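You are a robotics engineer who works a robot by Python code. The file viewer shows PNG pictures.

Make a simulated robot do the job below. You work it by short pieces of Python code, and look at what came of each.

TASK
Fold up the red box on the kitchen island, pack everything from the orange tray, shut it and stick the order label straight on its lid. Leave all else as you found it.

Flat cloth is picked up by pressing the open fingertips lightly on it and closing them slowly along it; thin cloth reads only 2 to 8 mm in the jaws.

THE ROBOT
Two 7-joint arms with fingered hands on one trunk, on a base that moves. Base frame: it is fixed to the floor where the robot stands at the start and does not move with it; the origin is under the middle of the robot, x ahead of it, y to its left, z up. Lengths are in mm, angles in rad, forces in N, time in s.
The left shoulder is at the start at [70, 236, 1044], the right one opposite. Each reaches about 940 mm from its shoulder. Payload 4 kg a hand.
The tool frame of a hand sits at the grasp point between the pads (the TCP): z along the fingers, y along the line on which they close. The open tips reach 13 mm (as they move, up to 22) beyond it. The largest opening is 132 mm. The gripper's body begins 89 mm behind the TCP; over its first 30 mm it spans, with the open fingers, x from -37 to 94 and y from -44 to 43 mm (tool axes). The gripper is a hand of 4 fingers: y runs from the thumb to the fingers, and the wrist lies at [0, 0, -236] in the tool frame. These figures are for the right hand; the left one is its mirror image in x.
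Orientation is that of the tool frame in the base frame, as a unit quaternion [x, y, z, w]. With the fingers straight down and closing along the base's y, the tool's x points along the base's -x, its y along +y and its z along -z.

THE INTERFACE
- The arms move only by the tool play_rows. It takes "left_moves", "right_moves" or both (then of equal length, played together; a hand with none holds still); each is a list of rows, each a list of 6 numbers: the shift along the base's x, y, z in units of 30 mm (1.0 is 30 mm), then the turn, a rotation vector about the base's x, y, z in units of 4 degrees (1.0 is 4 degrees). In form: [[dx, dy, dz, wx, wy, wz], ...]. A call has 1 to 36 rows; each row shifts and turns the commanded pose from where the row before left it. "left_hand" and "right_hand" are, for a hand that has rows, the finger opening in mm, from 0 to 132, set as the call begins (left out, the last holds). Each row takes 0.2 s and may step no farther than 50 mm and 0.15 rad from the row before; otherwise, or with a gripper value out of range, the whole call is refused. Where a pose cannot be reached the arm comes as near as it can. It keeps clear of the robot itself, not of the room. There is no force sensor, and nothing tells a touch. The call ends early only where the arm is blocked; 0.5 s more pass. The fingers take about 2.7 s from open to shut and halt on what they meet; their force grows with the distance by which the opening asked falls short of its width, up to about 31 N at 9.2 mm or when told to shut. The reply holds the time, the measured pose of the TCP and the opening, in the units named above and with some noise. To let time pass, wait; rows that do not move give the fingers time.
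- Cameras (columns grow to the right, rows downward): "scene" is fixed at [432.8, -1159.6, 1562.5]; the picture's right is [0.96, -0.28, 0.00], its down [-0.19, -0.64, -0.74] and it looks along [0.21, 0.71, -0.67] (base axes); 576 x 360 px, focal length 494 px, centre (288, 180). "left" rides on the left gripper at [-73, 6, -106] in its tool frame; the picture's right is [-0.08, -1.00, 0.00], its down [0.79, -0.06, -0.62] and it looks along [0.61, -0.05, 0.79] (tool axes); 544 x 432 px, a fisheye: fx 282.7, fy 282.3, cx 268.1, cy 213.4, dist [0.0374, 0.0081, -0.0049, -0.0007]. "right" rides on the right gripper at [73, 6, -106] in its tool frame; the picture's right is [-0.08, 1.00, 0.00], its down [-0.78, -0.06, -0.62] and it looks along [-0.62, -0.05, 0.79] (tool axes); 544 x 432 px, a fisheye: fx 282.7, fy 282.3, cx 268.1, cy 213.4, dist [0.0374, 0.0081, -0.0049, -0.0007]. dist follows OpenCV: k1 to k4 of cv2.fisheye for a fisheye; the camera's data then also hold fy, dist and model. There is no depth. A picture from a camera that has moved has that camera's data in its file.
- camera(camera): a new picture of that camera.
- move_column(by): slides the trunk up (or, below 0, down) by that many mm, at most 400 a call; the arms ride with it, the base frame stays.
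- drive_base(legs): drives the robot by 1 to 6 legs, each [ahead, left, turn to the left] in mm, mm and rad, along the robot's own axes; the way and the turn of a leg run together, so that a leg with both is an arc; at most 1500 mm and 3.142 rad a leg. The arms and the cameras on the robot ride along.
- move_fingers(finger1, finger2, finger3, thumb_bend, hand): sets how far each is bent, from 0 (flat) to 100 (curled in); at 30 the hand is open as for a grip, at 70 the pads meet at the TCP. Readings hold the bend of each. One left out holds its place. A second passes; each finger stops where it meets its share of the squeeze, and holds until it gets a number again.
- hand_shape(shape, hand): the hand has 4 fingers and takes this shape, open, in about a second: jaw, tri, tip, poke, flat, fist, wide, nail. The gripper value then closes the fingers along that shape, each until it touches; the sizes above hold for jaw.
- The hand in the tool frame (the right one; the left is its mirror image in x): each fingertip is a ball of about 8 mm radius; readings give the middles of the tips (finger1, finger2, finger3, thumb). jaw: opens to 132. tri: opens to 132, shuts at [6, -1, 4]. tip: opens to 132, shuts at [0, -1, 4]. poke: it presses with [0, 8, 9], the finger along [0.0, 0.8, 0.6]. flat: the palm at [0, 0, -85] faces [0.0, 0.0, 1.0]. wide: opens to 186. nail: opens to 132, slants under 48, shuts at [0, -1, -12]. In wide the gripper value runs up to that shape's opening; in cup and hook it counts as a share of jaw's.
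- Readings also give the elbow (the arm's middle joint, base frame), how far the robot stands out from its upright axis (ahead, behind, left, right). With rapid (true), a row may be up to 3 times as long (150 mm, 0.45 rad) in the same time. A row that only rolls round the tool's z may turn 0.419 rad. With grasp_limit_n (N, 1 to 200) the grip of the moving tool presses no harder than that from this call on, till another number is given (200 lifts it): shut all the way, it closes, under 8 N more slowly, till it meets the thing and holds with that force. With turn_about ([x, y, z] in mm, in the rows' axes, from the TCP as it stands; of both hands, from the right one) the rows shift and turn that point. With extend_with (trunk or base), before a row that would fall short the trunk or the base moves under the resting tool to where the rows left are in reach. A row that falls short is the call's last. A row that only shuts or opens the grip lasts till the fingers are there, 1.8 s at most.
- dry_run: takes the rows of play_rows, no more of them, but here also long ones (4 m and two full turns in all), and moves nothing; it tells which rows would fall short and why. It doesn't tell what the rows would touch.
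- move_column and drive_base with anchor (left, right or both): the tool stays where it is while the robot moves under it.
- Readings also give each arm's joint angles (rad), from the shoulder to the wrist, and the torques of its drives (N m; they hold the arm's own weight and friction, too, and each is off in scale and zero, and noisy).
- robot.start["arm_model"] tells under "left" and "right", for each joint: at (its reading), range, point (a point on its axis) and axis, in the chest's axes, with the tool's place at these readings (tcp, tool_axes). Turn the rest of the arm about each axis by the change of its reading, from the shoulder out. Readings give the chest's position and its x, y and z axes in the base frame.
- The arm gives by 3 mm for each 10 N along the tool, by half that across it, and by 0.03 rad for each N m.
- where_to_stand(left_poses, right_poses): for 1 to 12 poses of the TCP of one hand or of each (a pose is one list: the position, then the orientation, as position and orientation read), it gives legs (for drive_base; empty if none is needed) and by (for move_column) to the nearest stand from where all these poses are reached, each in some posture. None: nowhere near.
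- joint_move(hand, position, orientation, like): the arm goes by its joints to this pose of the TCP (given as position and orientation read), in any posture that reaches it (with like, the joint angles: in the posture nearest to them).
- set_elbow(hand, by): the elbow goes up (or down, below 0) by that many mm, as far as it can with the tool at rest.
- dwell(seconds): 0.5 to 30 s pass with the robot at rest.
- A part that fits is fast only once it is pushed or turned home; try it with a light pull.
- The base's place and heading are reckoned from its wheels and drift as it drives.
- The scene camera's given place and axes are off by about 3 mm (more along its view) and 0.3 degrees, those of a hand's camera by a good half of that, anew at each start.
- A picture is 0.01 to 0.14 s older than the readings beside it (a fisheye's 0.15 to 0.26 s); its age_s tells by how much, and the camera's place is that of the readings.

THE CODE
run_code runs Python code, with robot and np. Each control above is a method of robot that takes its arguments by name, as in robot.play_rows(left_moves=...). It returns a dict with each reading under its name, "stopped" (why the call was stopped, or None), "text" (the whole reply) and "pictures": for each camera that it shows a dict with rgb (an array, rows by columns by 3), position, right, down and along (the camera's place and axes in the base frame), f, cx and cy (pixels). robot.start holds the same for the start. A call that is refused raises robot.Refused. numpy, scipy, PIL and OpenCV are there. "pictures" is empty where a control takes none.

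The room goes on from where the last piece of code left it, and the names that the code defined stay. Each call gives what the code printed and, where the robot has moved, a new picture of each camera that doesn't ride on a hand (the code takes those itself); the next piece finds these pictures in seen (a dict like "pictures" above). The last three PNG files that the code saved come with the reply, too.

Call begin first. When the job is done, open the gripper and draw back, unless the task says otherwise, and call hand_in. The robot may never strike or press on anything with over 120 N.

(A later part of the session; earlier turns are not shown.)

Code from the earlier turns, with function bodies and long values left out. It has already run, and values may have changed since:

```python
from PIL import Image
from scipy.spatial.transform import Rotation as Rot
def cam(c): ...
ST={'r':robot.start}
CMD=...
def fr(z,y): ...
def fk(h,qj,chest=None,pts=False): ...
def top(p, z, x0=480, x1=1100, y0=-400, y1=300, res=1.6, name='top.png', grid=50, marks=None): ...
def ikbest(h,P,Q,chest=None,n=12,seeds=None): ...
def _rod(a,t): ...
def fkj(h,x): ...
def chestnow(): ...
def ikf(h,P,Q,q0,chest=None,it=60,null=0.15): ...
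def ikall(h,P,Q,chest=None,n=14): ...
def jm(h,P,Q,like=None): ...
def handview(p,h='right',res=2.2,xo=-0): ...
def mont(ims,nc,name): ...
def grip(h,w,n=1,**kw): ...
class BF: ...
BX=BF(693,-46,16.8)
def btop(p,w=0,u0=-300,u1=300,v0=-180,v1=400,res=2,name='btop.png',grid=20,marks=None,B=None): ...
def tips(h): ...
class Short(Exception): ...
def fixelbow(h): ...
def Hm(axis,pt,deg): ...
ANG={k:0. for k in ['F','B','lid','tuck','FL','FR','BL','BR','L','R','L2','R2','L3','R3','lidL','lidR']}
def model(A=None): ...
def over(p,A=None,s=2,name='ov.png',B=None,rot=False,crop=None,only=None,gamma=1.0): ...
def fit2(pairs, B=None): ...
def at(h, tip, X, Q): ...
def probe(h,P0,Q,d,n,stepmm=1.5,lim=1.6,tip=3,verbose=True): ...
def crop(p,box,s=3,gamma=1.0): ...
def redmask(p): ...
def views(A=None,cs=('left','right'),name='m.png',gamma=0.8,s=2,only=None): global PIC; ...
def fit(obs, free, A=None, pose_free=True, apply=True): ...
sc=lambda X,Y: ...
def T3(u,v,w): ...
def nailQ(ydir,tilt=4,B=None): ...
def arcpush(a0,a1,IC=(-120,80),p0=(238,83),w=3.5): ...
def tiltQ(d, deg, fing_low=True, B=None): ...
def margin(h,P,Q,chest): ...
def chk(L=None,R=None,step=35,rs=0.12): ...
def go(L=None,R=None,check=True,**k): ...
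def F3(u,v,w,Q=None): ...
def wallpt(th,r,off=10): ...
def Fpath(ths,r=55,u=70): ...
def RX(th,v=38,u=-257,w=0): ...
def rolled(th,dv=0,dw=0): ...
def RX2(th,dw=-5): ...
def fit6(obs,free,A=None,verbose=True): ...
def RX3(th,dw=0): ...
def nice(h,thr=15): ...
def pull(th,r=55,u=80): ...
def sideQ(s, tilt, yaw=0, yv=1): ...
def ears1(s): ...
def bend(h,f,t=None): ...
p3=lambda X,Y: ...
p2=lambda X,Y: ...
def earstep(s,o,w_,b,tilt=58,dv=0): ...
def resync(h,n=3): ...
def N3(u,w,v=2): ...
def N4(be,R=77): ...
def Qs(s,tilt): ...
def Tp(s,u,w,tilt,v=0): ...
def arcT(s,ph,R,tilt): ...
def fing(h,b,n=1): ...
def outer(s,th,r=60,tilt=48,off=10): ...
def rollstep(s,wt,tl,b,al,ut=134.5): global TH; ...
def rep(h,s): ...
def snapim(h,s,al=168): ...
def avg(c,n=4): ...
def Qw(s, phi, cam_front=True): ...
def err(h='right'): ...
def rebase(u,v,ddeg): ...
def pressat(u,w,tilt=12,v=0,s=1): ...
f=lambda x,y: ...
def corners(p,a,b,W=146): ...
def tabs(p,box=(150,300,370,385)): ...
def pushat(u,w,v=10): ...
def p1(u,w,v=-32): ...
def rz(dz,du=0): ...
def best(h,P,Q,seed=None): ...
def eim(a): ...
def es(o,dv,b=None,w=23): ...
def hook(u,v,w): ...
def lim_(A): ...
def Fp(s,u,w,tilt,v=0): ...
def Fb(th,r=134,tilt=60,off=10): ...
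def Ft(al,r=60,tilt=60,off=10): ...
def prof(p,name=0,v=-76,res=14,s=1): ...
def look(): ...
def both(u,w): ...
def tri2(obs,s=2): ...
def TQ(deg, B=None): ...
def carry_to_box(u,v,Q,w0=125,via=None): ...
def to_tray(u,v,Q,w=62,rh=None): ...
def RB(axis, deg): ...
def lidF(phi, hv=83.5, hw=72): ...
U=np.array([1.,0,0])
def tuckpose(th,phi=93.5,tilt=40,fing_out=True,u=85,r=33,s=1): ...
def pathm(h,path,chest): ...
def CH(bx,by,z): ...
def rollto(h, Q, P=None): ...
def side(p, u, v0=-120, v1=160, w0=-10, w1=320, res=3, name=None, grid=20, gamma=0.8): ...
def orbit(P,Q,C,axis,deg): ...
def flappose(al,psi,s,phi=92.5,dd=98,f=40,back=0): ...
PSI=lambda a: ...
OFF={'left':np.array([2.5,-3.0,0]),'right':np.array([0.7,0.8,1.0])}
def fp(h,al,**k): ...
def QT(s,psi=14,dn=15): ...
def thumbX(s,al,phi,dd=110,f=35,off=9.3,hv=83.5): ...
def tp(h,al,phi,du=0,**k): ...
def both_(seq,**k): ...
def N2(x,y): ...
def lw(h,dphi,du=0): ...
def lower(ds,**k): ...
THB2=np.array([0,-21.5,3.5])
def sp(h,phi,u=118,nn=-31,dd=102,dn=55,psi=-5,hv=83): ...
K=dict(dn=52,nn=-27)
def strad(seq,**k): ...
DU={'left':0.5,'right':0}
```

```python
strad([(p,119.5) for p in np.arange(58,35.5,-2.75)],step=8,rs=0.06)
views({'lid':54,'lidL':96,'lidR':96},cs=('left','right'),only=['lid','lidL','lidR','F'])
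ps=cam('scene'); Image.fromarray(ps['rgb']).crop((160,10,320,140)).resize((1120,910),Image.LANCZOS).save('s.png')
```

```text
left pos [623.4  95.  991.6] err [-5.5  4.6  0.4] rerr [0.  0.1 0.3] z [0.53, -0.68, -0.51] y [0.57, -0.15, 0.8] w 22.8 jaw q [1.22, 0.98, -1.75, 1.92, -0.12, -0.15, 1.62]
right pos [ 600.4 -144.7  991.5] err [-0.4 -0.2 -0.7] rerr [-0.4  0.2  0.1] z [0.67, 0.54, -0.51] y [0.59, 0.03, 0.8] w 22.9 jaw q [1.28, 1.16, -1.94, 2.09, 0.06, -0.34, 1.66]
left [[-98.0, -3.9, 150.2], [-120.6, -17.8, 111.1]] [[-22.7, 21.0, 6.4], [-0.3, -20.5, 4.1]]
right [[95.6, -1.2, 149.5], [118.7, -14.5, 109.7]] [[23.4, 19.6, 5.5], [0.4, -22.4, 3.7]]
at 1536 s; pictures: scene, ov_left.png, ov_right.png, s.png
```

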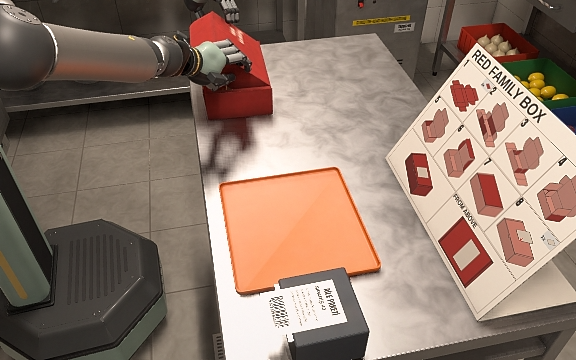

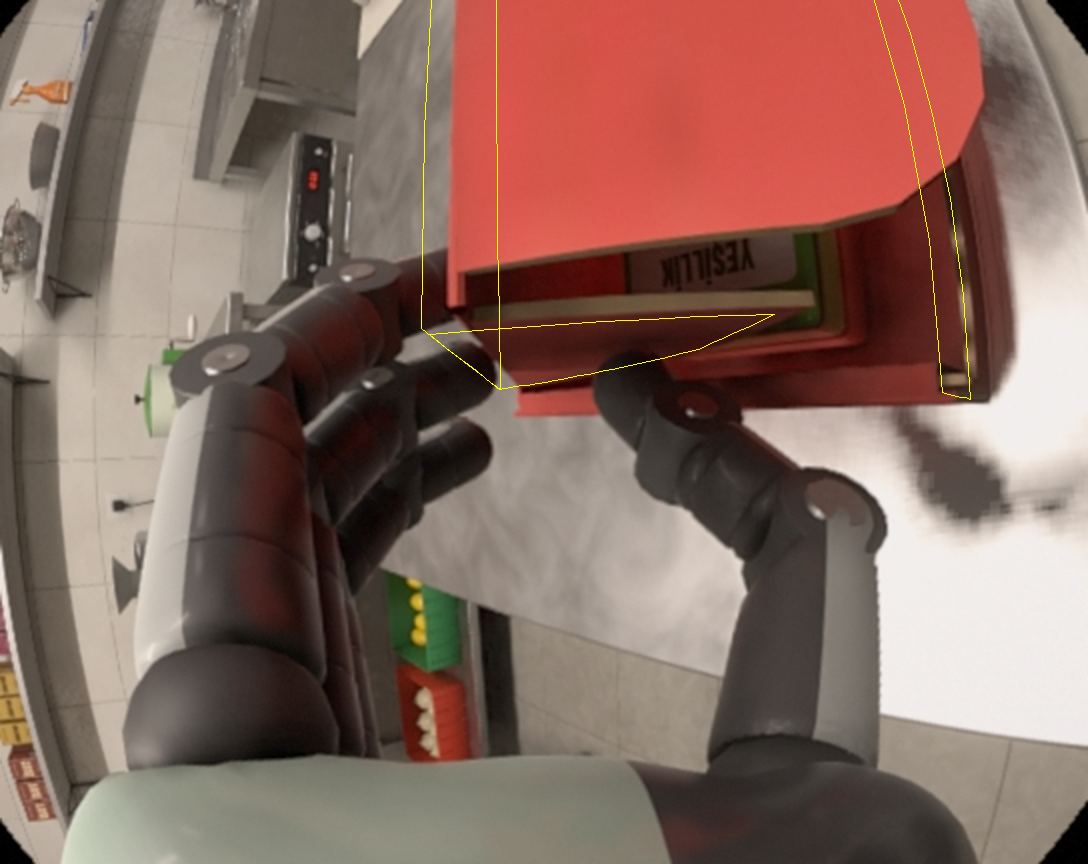

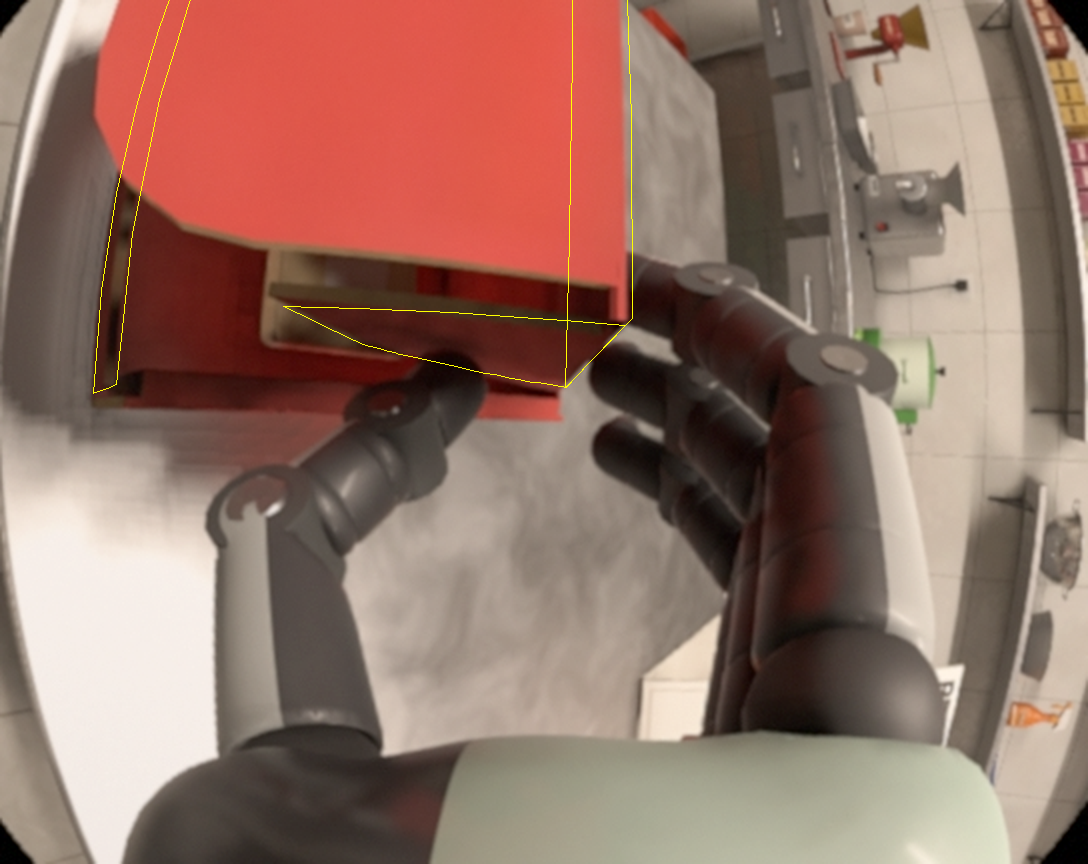

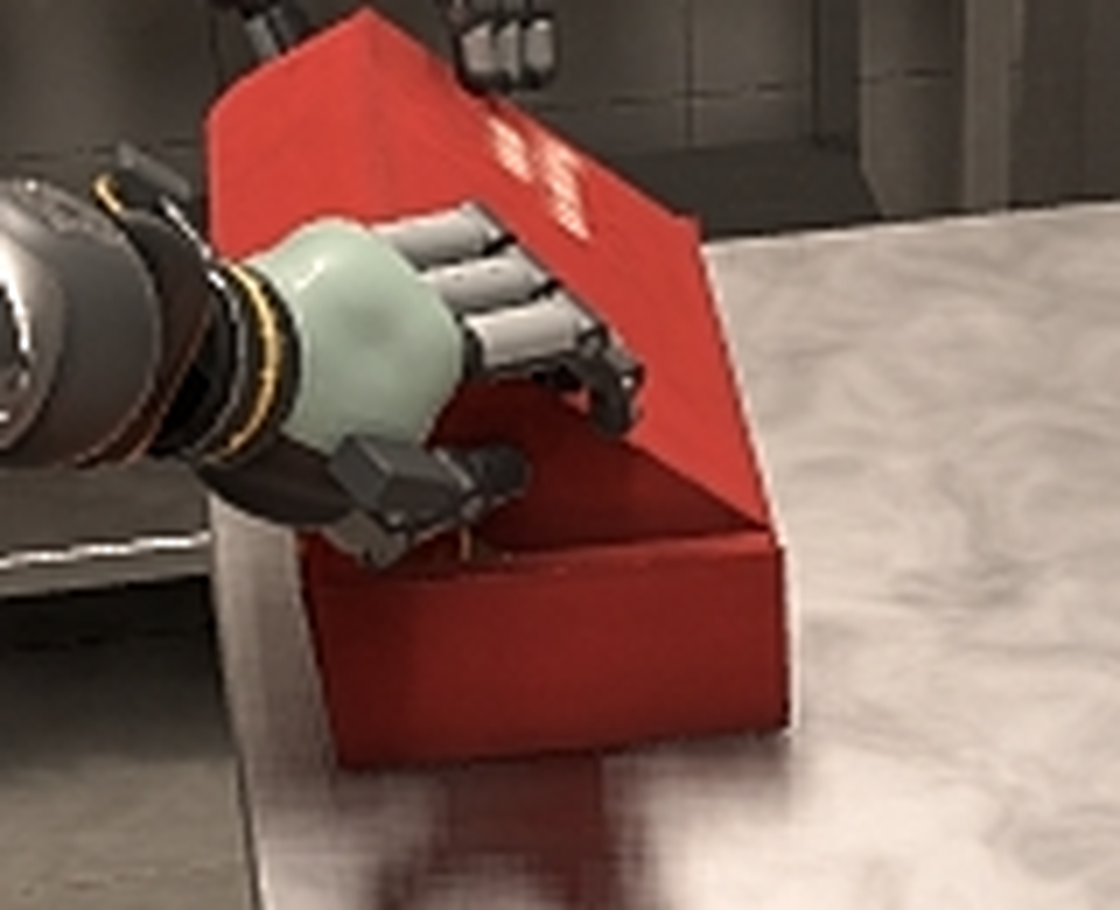

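```python
strad([(36,124),(36,129)],step=4)
strad([(p,129) for p in (39,42,45)],step=5)
views({'lid':50,'lidL':88,'lidR':88},cs=('left','right'),only=['lid','lidL','lidR','F'])
ps=cam('scene'); over(ps,{'lid':50,'lidL':88,'lidR':88},s=7,name='s.png',crop=(160,0,320,130),only=['lid','tuck','R','base']);
```

```text
left pos [627.4 102.1 990.5] err [-2.6  2.3 -0.7] rerr [-0.1  0.2  0.3] z [0.53, -0.68, -0.51] y [0.57, -0.15, 0.8] w 25.6 jaw q [1.22, 1.0, -1.75, 1.9, -0.12, -0.12, 1.62]
right pos [ 599.5 -153.9  991.3] err [-0.2  0.  -0.9] rerr [-0.2  0.3  0.1] z [0.67, 0.54, -0.51] y [0.6, 0.02, 0.8] w 24.0 jaw q [1.28, 1.18, -1.94, 2.09, 0.06, -0.32, 1.66]
left [[-106.7, -2.2, 149.2], [-129.4, -15.5, 109.2]] [[-22.6, 20.1, 4.9], [0.6, -21.8, 3.1]]
right [[104.9, -0.9, 149.4], [128.8, -13.7, 110.6]] [[23.4, 19.6, 5.5], [-0.4, -21.2, 3.0]]
left pos [ 638.4  100.1 1003.4] err [-1.5  1.5 -0.9] rerr [-0.  -0.   0.2] z [0.45, -0.67, -0.59] y [0.69, -0.16, 0.71] w 24.2 jaw q [1.31, 0.96, -1.7, 1.85, -0.34, -0.05, 1.81]
right pos [ 609.8 -155.6 1002. ] err [ 0.1 -0.5 -3.3] rerr [-0.1  0.2 -0.1] z [0.58, 0.55, -0.6] y [0.71, 0.01, 0.7] w 24.0 jaw q [1.39, 1.17, -1.88, 2.06, -0.21, -0.24, 1.9]
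left [[-105.9, 12.1, 161.4], [-127.8, -7.3, 123.1]] [[-22.6, 20.1, 4.9], [0.1, -22.4, 4.2]]
right [[105.6, 14.0, 159.1], [129.3, -6.0, 123.2]] [[22.5, 20.2, 6.4], [-0.4, -21.2, 3.0]]
at 1539 s; pictures: scene, ov_left.png, ov_right.png, s.png
```

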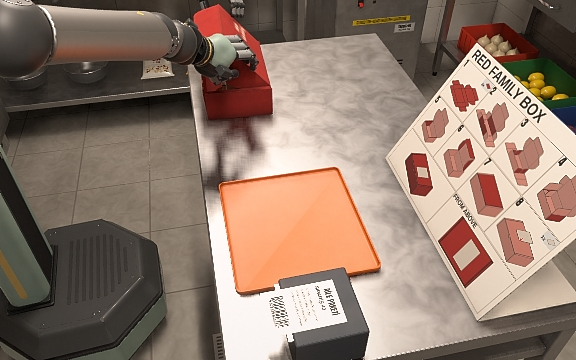

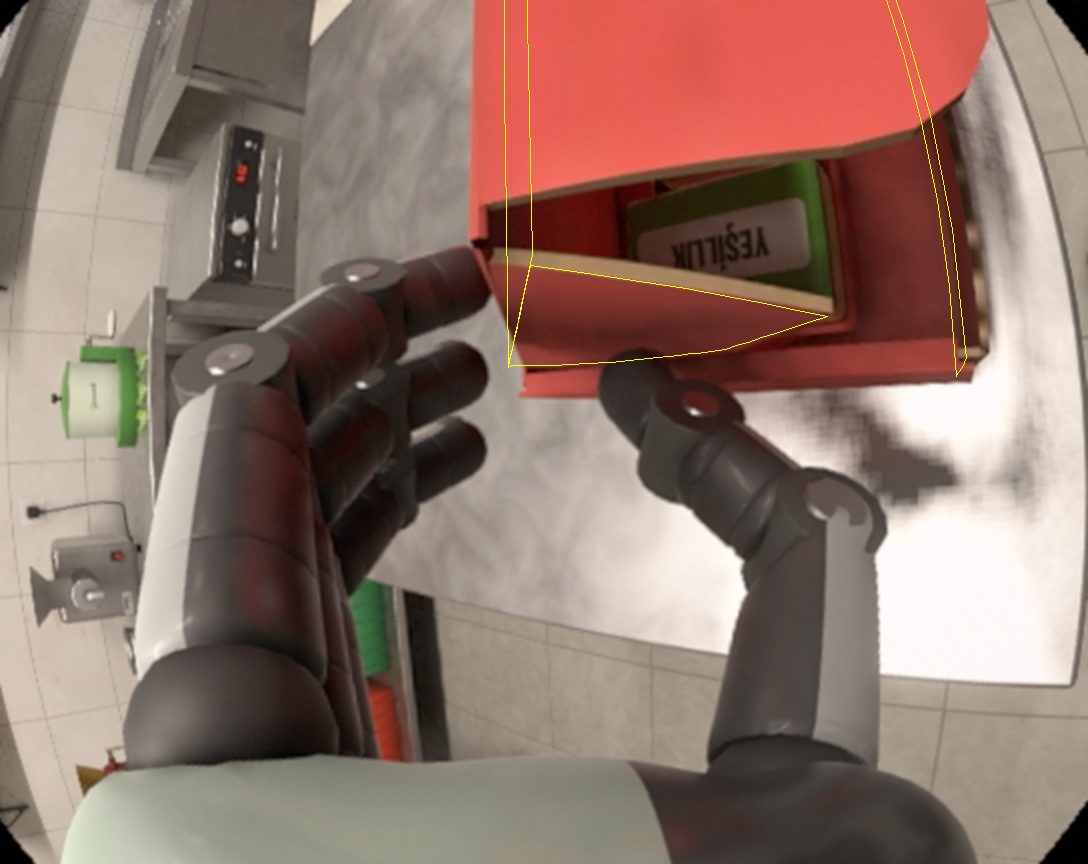

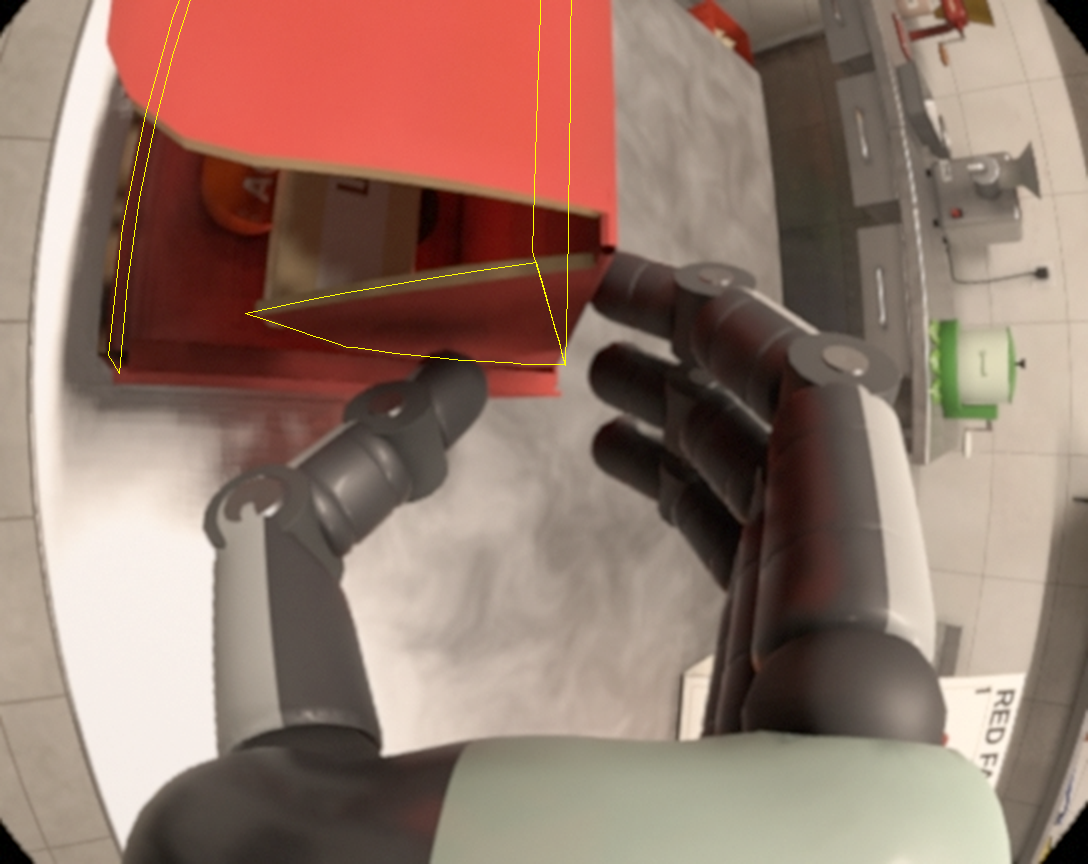

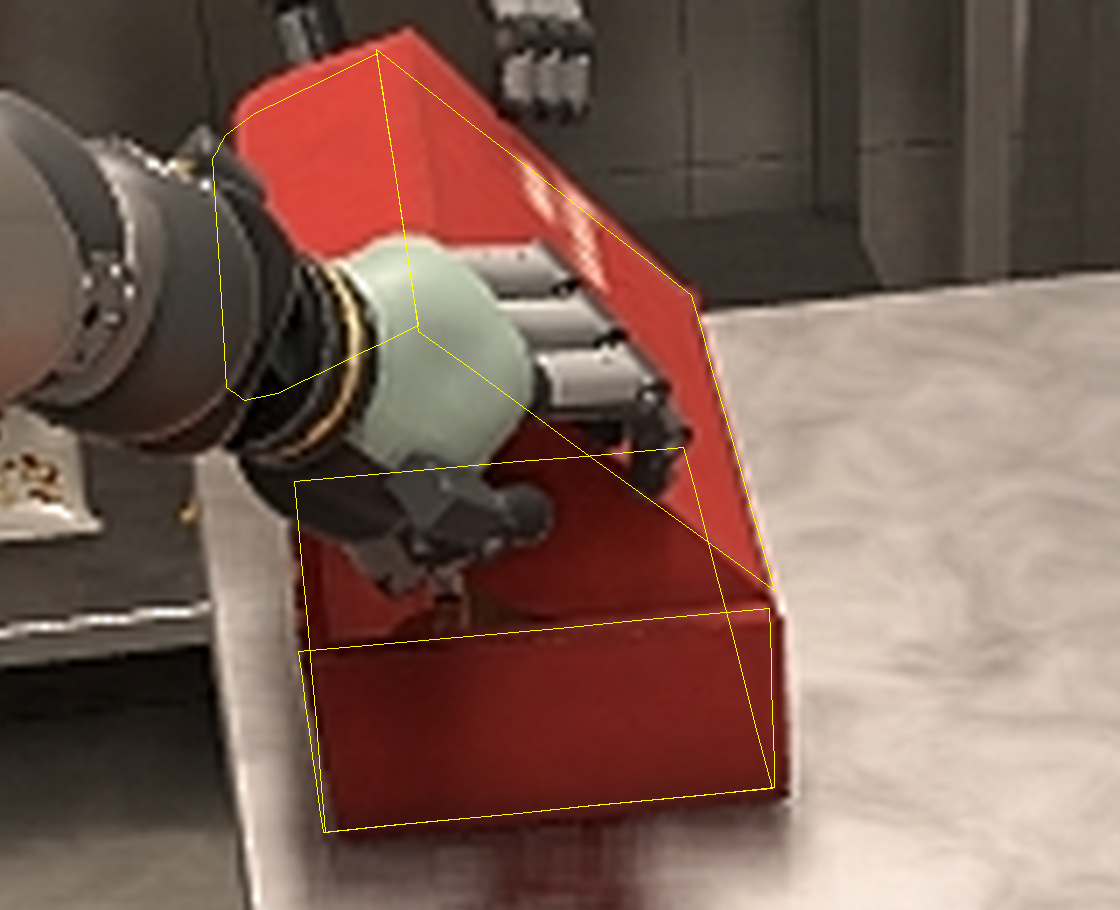

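```python
def lidang(p,side):
    pass
ps0=cam('scene')
strad([(p,129) for p in (48,)],step=5)
ps1=cam('scene')
views({'lid':45.5,'lidL':88,'lidR':88},cs=('left','right'),only=['lid','lidL','lidR','F'])
mont([over(q,{'lid':45.5,'lidL':88,'lidR':88},s=5,name=None,crop=(180,0,300,130),only=['lid','tuck']) for q in(ps0,ps1)],2,'s.png')
```

```text
left pos [ 642.5  100.4 1008.3] err [-1.2  2.2  0.1] rerr [-0.2 -0.1  0.2] z [0.42, -0.67, -0.62] y [0.72, -0.17, 0.67] w 24.2 jaw q [1.35, 0.94, -1.72, 1.83, -0.4, -0.01, 1.87]
right pos [ 613.8 -155.9 1006.3] err [ 0.4 -0.4 -2.9] rerr [-0.1  0.2 -0. ] z [0.55, 0.55, -0.62] y [0.75, 0.0, 0.66] w 23.9 jaw q [1.42, 1.16, -1.86, 2.03, -0.28, -0.2, 1.97]
left [[-106.7, 17.1, 166.1], [-128.5, -4.2, 128.7]] [[-22.6, 20.1, 4.9], [0.1, -22.4, 4.2]]
right [[105.4, 19.0, 163.0], [129.1, -2.9, 128.2]] [[22.5, 20.2, 6.4], [-0.4, -21.2, 3.0]]
at 1540 s; pictures: scene, ov_left.png, ov_right.png, s.png
```

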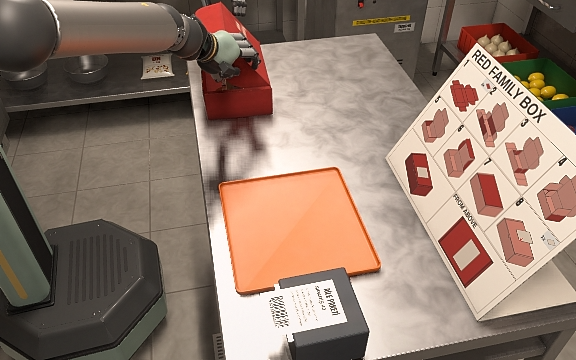

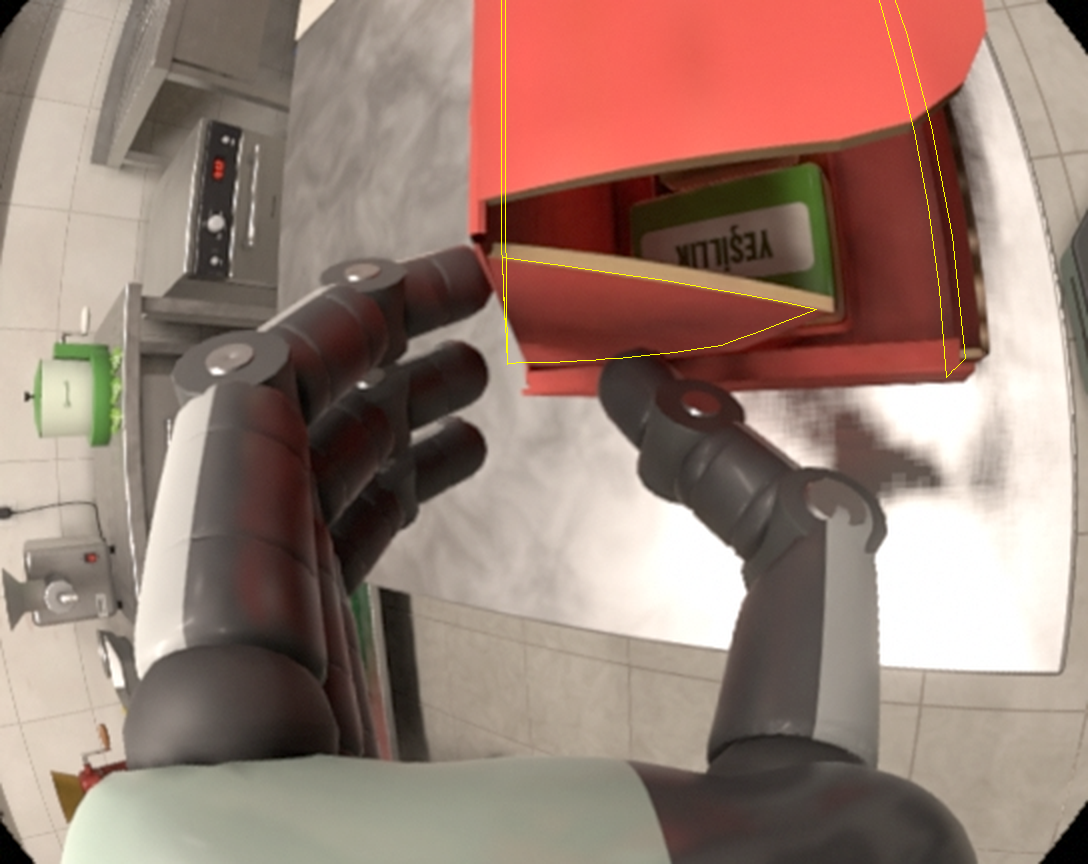

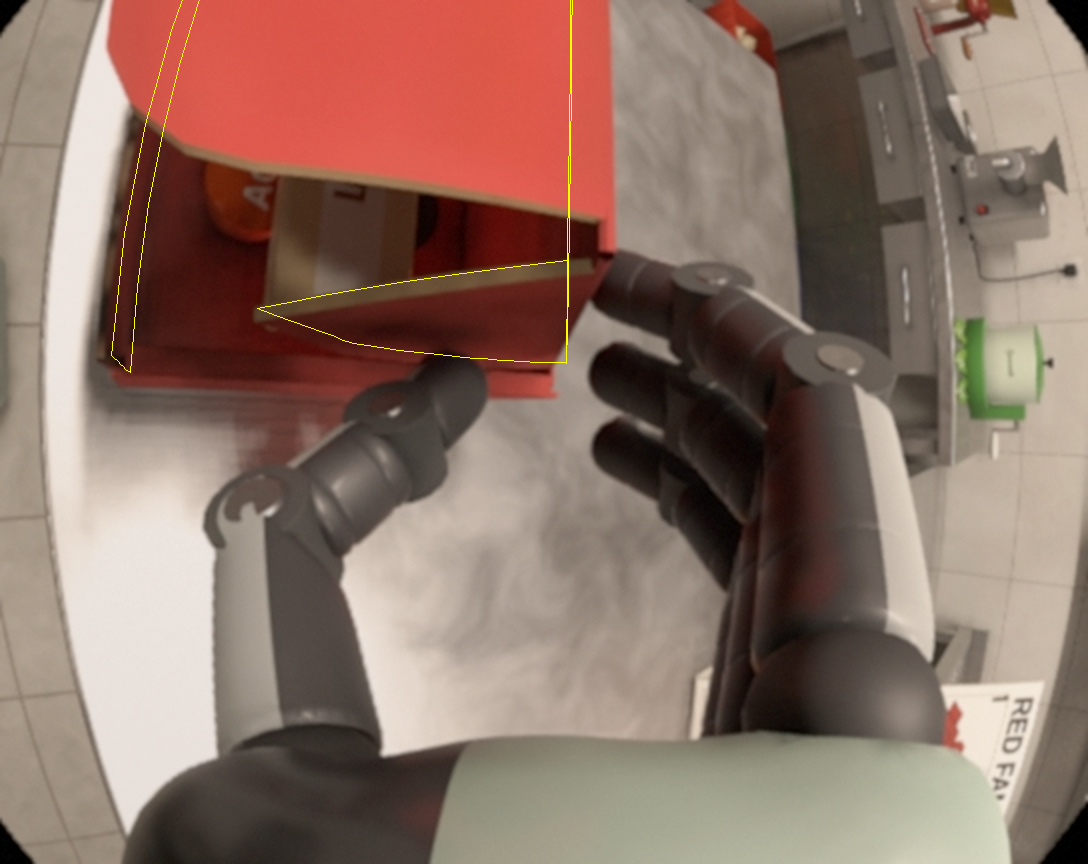

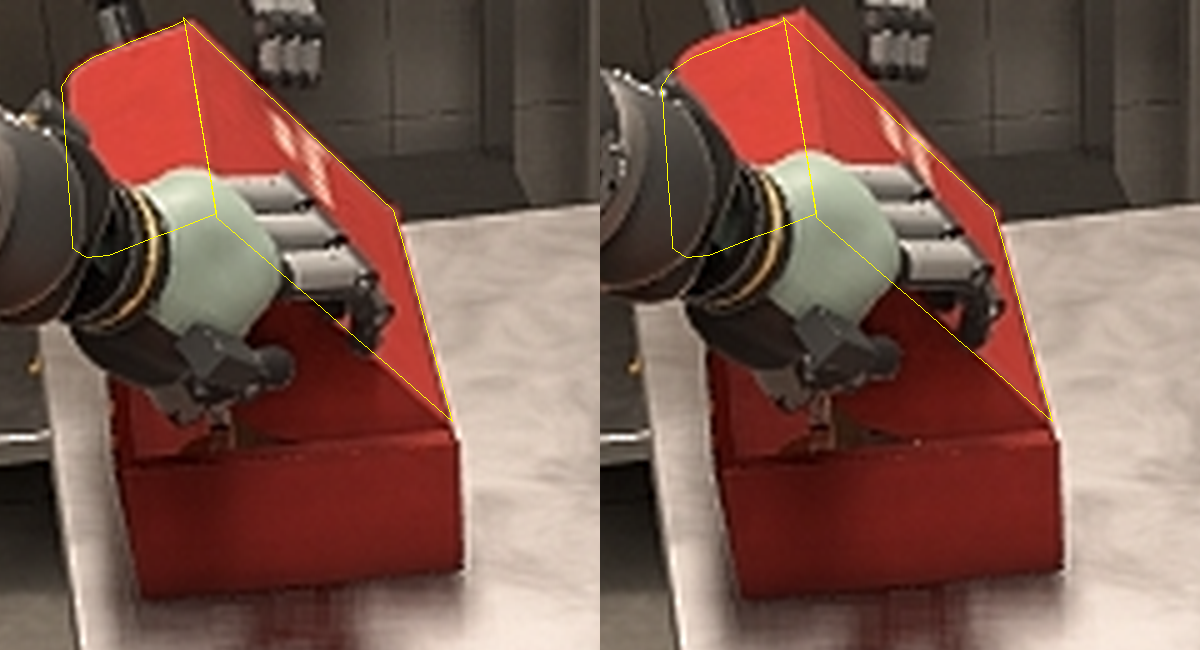

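```python
strad([(45,127),(42,126),(39,126),(36,126)],step=5)
# left: pivot so that finger 1 lies deeper on the lid
F1L=np.array([-23,20.,5])
def sp2(h,phi,uf,nf,df,dn=52,psi=-5,hv=83):
    P,Q=sp(h,phi,dn=dn,psi=psi);s=1 if h=='right' else -1
    H,d,n=lidF(phi,hv);X=H+d*df+s*uf*U+n*nf
    return BX.P(*X)-Q.apply(F1L*[-s,1,1])+OFF[h],Q
P,Q=CMD['left'];X=BX.inv(P-OFF['left']+Q.apply(F1L));H,d,n=lidF(36,83);print('f1',X[0],(X-H)@d,(X-H)@n)
df,nf=(X-H)@d,(X-H)@n
for psi,uf in((-15,97),(-25,91)):
    P2,Q2=sp2('left',36,uf,nf,df,psi=psi);T=BX.inv(P2-OFF['left']+Q2.apply(THB2));print(psi,'thumb',T[0].round(1),((T-H)@d).round(1),((T-H)@n).round(1),best('left',P2,Q2)[0])
FT=np.array([0,32.,5]);TT=np.array([0,-33.,3.5])
def fs(phi,dF,nF=-40,u=0,hv=83,phiQ=None):
    H,d,n=lidF(phi,hv);_,dq,nq=lidF(phi if phiQ is None else phiQ,hv)
    Q=BX.Q(-0.763*dq-0.647*nq,0.647*dq-0.763*nq);X=H+d*dF+n*nF+u*U
    return BX.P(*X)-Q.apply(FT)+OFF['right'],Q
ms,xs=pathm('right',[fs(50,200),fs(39,184),fs(30,157),fs(20,157),fs(10,185),fs(0,185)],chestnow());print(np.round(ms,2),np.round(xs[0],1),np.round(xs[-1],1))
QS=BX.Q((0,0,-1),(-1,0,0))
ms,xs=pathm('left',[(BX.P(-200,130,150),QS),(BX.P(0,130,130),QS),(BX.P(0,116,40),QS)],chestnow());print(np.round(ms,2),np.round(xs[0],1),np.round(xs[-1],1))
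```

```text
left pos [627.4 100.2 990.7] err [-2.2  3.4 -0.5] rerr [-0.2 -0.   0.2] z [0.53, -0.68, -0.5] y [0.57, -0.15, 0.81] w 24.4 jaw q [1.21, 0.99, -1.74, 1.9, -0.12, -0.12, 1.62]
right pos [ 599.7 -152.1  991.6] err [-0.3 -1.1 -0.6] rerr [-0.1  0.6 -0.2] z [0.67, 0.54, -0.51] y [0.6, 0.02, 0.8] w 22.7 jaw q [1.26, 1.18, -1.91, 2.09, 0.05, -0.33, 1.66]
left [[-104.8, -2.0, 149.4], [-126.5, -15.2, 108.5]] [[-22.6, 20.1, 4.9], [0.1, -22.4, 4.2]]
right [[103.9, -0.7, 149.8], [126.3, -13.5, 109.4]] [[22.8, 19.6, 5.0], [-0.5, -22.2, 4.4]]
f1 -103.9077795296712 114.97819780208008 12.68196008301682
-15 thumb -126.1 102.0 -22.5 0.6537575715953301
-25 thumb -125.8 102.0 -16.9 0.6803687523398403
[0.4 0.4 0.4 0.3 0.2 0. ] [ 2.   0.1 -2.1  1.6 -1.1  0.5 -0. ] [ 1.6 -0.3 -2.4  1.9 -1.4 -0.8  0.9]
[-0.9 -2.  -2.2] [ 1.7 -0.1 -2.6  0.5 -0.8  1.1 -2.3] [ 1.4 -0.4 -2.6  0.2 -0.1  1.2 -1.4]
at 1542 s; pictures: scene
```

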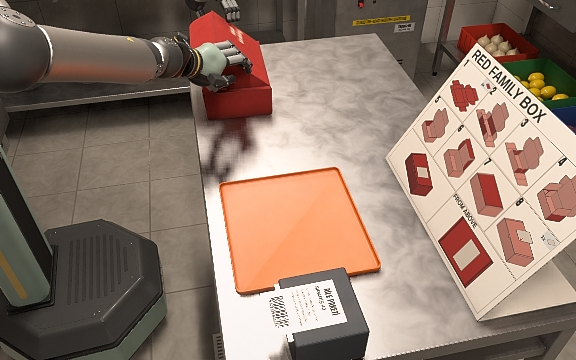

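```python
def fs(phi,dF,nF=-40,u=0,hv=83,phiQ=None,roll=0):
    H,d,n=lidF(phi,hv);_,dq,nq=lidF(phi if phiQ is None else phiQ,hv)
    Q=BX.Q(-0.763*dq-0.647*nq,0.647*dq-0.763*nq)*Rot.from_rotvec([0,np.radians(roll),0]);X=H+d*dF+n*nF+u*U
    return BX.P(*X)-Q.apply(FT)+OFF['right'],Q
print('roll -20 z:',BX.M.T@fs(30,157,roll=-20)[1].apply([0,0,1]))
for ch in [(28,6,1348),(28,6,1250),(100,0,1348),(100,0,1270),(100,30,1300),(130,20,1320)]:
    print(ch)
    for roll in(0,-20):
        ms,xs=pathm('right',[fs(50,200,roll=roll),fs(39,184,roll=roll),fs(30,157,roll=roll),fs(20,157,roll=roll),fs(10,185,phiQ=20,roll=roll),fs(0,185,phiQ=20,roll=roll)],CH(*ch));print('  R',roll,np.round(ms,2))
    for nm,Q,X in(('down y=-u',BX.Q((0,0,-1),(-1,0,0)),(0,116,40)),('tilt30 y=-u',BX.Q((0.5,0,-0.866),(-1,0,0)),(-30,116,50)),('tilt30 y=+v',BX.Q((0.5,0,-0.866),(0,1,0)),(-20,150,40)),('tilt30 y=-v',BX.Q((0.5,0,-0.866),(0,-1,0)),(-20,150,40)),('tilt45 y=-u',BX.Q((0.707,0,-0.707),(-1,0,0)),(-30,116,50))):
        ms,xs=pathm('left',[(BX.P(*X),Q)],CH(*ch));print('  L',nm,np.round(ms,2),np.round(xs[0],1))
```

```text
roll -20 z: [-0.3  0.3 -0.9]
(28, 6, 1348)
  R 0 [0.4 0.4 0.4 0.3 0.3 0.3]
  R -20 [0.5 0.6 0.6 0.5 0.5 0.5]
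  L down y=-u [-0.1] [ 1.2 -0.4 -0.2  0.1  0.  -1.3  1.9]
  L tilt30 y=-u [0.1] [ 1.4 -0.1 -2.5  0.4 -0.3  1.  -2. ]
  L tilt30 y=+v [-1.2] [ 1.2 -0.3 -2.6  0.  -0.1  1.3  3. ]
  L tilt30 y=-v [-0.8] [ 1.6  0.  -2.6  0.9  0.1  0.8  0. ]
  L tilt45 y=-u [0.1] [ 1.2 -0.1 -2.4  0.2  0.   1.2 -1.8]
(28, 6, 1250)
  R 0 [0.4 0.4 0.4 0.3 0.3 0.3]
  R -20 [0.5 0.5 0.5 0.4 0.3 0.4]
  L down y=-u [-1.4] [ 1.7 -0.4 -2.6  0.4 -0.5  1.2 -1.7]
  L tilt30 y=-u [0.3] [ 1.6 -0.  -2.2  0.6 -0.7  0.9 -2.2]
  L tilt30 y=+v [-0.2] [ 1.4 -0.2 -2.6  0.2 -0.1  1.2  3. ]
  L tilt30 y=-v [-0.2] [ 1.4 -0.2 -2.6  0.2 -0.   1.2 -0. ]
  L tilt45 y=-u [0.4] [ 1.5  0.1 -2.1  0.7 -0.5  1.  -2.1]
(100, 0, 1348)
  R 0 [0.4 0.4 0.4 0.3 0.2 0.2]
  R -20 [0.5 0.4 0.3 0.3 0.3 0.3]
  L down y=-u [0.1] [ 0.7 -0.3 -0.3  0.9 -0.3 -1.7  2.2]
  L tilt30 y=-u [0.6] [ 1.5  0.2 -2.   1.  -0.7  0.5 -2.3]
  L tilt30 y=+v [0.4] [ 1.4  0.  -2.   0.6 -0.8  0.7  2.3]
  L tilt30 y=-v [0.4] [ 1.4  0.  -2.1  0.7 -0.7  0.7 -0.8]
  L tilt45 y=-u [0.6] [ 1.4  0.3 -2.   1.  -0.5  0.7 -2.3]
(100, 0, 1270)
  R 0 [0.4 0.4 0.4 0.3 0.3 0.3]
  R -20 [0.5 0.3 0.3 0.2 0.1 0.2]
  L down y=-u [0.2] [ 1.7 -0.2 -2.2  0.8 -1.1  0.6 -2.1]
  L tilt30 y=-u [0.6] [ 1.6  0.3 -2.   1.1 -0.8  0.5 -2.2]
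  L tilt30 y=+v [0.5] [ 1.5  0.1 -1.9  0.8 -0.9  0.6  2.3]
  L tilt30 y=-v [0.5] [ 1.6  0.1 -2.   0.9 -0.8  0.7 -0.7]
  L tilt45 y=-u [0.7] [ 1.5  0.4 -1.9  1.1 -0.6  0.7 -2.2]
(100, 30, 1300)
  R 0 [0.4 0.4 0.4 0.3 0.3 0.3]
  R -20 [0.5 0.3 0.2 0.2 0.1 0.2]
  L down y=-u [0.] [ 0.8 -0.4 -0.3  0.9 -0.2 -1.8  2.1]
  L tilt30 y=-u [0.6] [ 1.5  0.2 -2.   1.  -0.8  0.5 -2.2]
  L tilt30 y=+v [0.4] [ 1.5  0.  -2.   0.7 -0.9  0.6  2.4]
  L tilt30 y=-v [0.4] [ 1.5  0.  -2.   0.7 -0.8  0.7 -0.7]
  L tilt45 y=-u [0.7] [ 1.4  0.3 -1.9  1.  -0.6  0.7 -2.2]
(130, 20, 1320)
  R 0 [0.4 0.4 0.3 0.3 0.2 0.2]
  R -20 [0.4 0.2 0.2 0.1 0.1 0.2]
  L down y=-u [0.2] [ 1.6 -0.2 -2.2  0.8 -1.1  0.4 -2.1]
  L tilt30 y=-u [0.6] [ 1.5  0.3 -1.9  1.2 -0.8  0.4 -2.2]
  L tilt30 y=+v [0.5] [ 1.4  0.1 -1.8  0.9 -0.9  0.5  2.3]
  L tilt30 y=-v [0.5] [ 1.5  0.1 -1.9  0.9 -0.8  0.5 -0.7]
  L tilt45 y=-u [0.7] [ 1.4  0.4 -1.9  1.2 -0.6  0.6 -2.3]
at 1542 s; pictures: none, as the robot has not moved
```

```python
go(L=[sp2('left',36,95.5,nf,df,psi=-18)],step=4,rs=0.05)
print(np.round(BX.inv(tips('left')),1).tolist())
P,Q=CMD['right']
go(R=[(P+BX.D(0,3,5),Q),(P+BX.D(50,3,12),Q),(P+BX.D(90,0,120),Q)],step=15,quiet=True)
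Pf,Qf=fs(39,186,u=15)
zf=Qf.apply([0,0,1])
go(R=[(BX.P(200,-60,250),fr(zf,BX.D(1,0,0)))],quiet=True,rh=47);nice('right')
go(R=[(BX.P(170,-70,250),Qf)]);nice('right')
print(ST['r']['right_fingertips'])
ANG.update(lid=54.5,lidL=88,lidR=88)
views(cs=('left','right'),only=['lid','tuck','F','R','base'])
```

```text
left pos [628.9  94.5 995.4] err [-3.4  3.  -0.3] rerr [-0.3 -0.1  0.3] z [0.46, -0.64, -0.61] y [0.52, -0.36, 0.77] w 24.4 jaw q [1.35, 0.94, -1.78, 1.88, -0.32, -0.11, 1.57]
[[-95.8, -3.2, 149.7], [-112.6, 11.2, 145.7], [-129.7, 25.5, 141.8], [-126.1, -12.8, 113.5]]
DRY: ['right hand would fall short: row 8, 9, 10, 11, 12, 13, 14, 15, 16, 17, 18 (row 8: joint 7 at its end (1 is at the shoulder); short by 3.0 mm and 0.105 rad; another posture of the arm reaches the last pose; with extend_with the robot looks for a place from which the rows are in reach)']
Traceback (most recent call last):
  File "code240", line 7, in <module>
    go(R=[(BX.P(200,-60,250),fr(zf,BX.D(1,0,0)))],quiet=True,rh=47);nice('right')
    ~~^^^^^^^^^^^^^^^^^^^^^^^^^^^^^^^^^^^^^^^^^^^^^^^^^^^^^^^^^^^^^
  File "code41", line 13, in go
    if check and not chk(L,R): raise Short('dry')
                               ^^^^^^^^^^^^^^^^^^
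Short: dry
at 1547 s; pictures: scene
```

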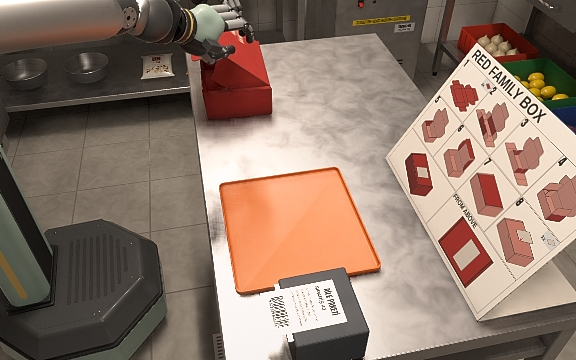

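```python
go(R=[(BX.P(240,-30,250),fr(zf+BX.D(-0.3,0,0),BX.D(-1,0.3,0)))],quiet=True,rh=47);nice('right')
go(R=[(BX.P(190,-70,250),Qf)]);nice('right')
print(ST['r']['right_fingertips'])
ANG.update(lid=54.5,lidL=88,lidR=88)
views(cs=('left','right'),only=['lid','tuck','F','R','base'])
```

```text
elbow right 33 [2.05, 1.11, -1.97, 2.0, -1.17, 0.2, 1.33]
right pos [ 526.3 -207.8 1110.3] err [ 0.2 -0.4 -1.7] rerr [ 0.2 -0.3  0.3] z [0.19, -0.02, -0.98] y [-0.98, 0.11, -0.19] w 45.9 jaw q [2.19, 0.76, -2.09, 2.14, -1.24, 0.14, -0.12]
[[23.2, 31.7, 6.0], [-0.4, 31.0, 4.6], [-22.6, 31.9, 5.7], [0.8, -32.9, 3.3]]
at 1554 s; pictures: scene, ov_left.png, ov_right.png
```

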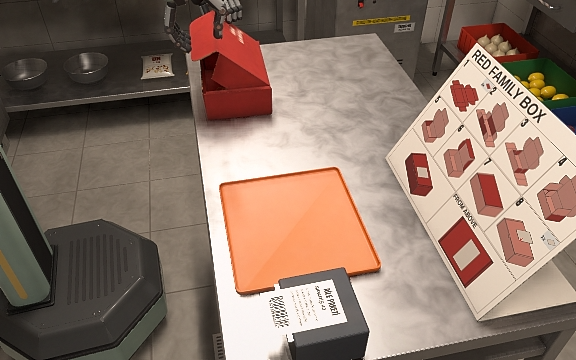

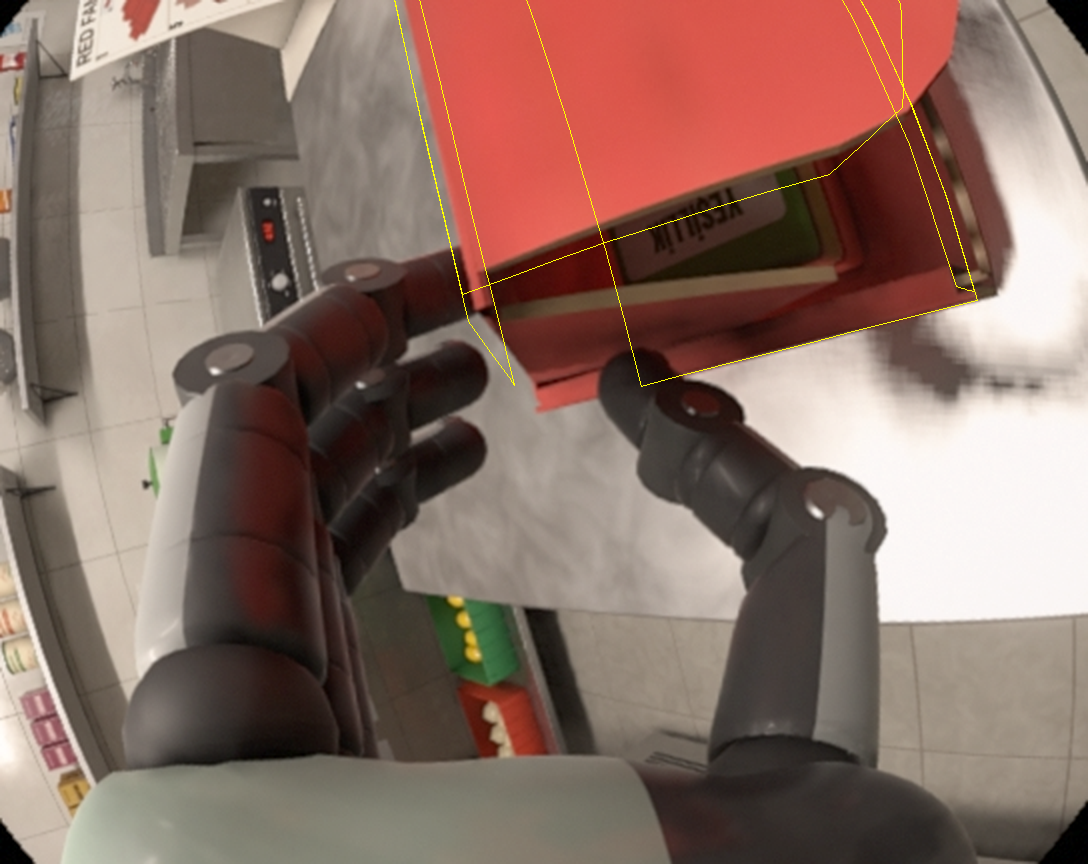

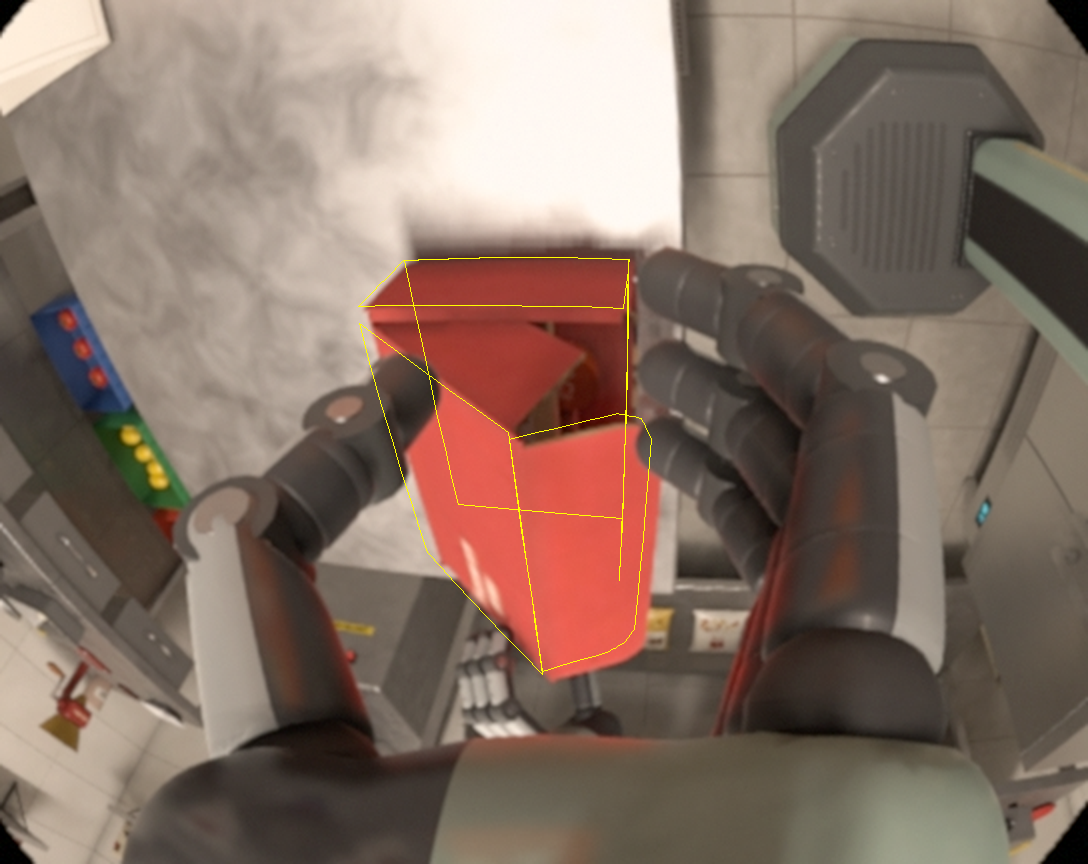

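```python
pr=avg('right',3);pl=avg('left',3)
a=btop(pr,w=75,u0=60,u1=180,v0=-120,v1=120,res=3.5,name=None);b=btop(pr,w=0,u0=60,u1=180,v0=-120,v1=120,res=3.5,name=None)
c=side(pr,112,-130,110,0,240,res=3.5);M=Image.new('RGB',(420*2+840,840));M.paste(a,(0,0));M.paste(b,(420,0));M.paste(c,(840,0));M.save('m.png')
side(pl,-112,-130,110,0,240,res=3.5,name='m2.png');
```

```text
at 1554 s; pictures: m.png, m2.png
```

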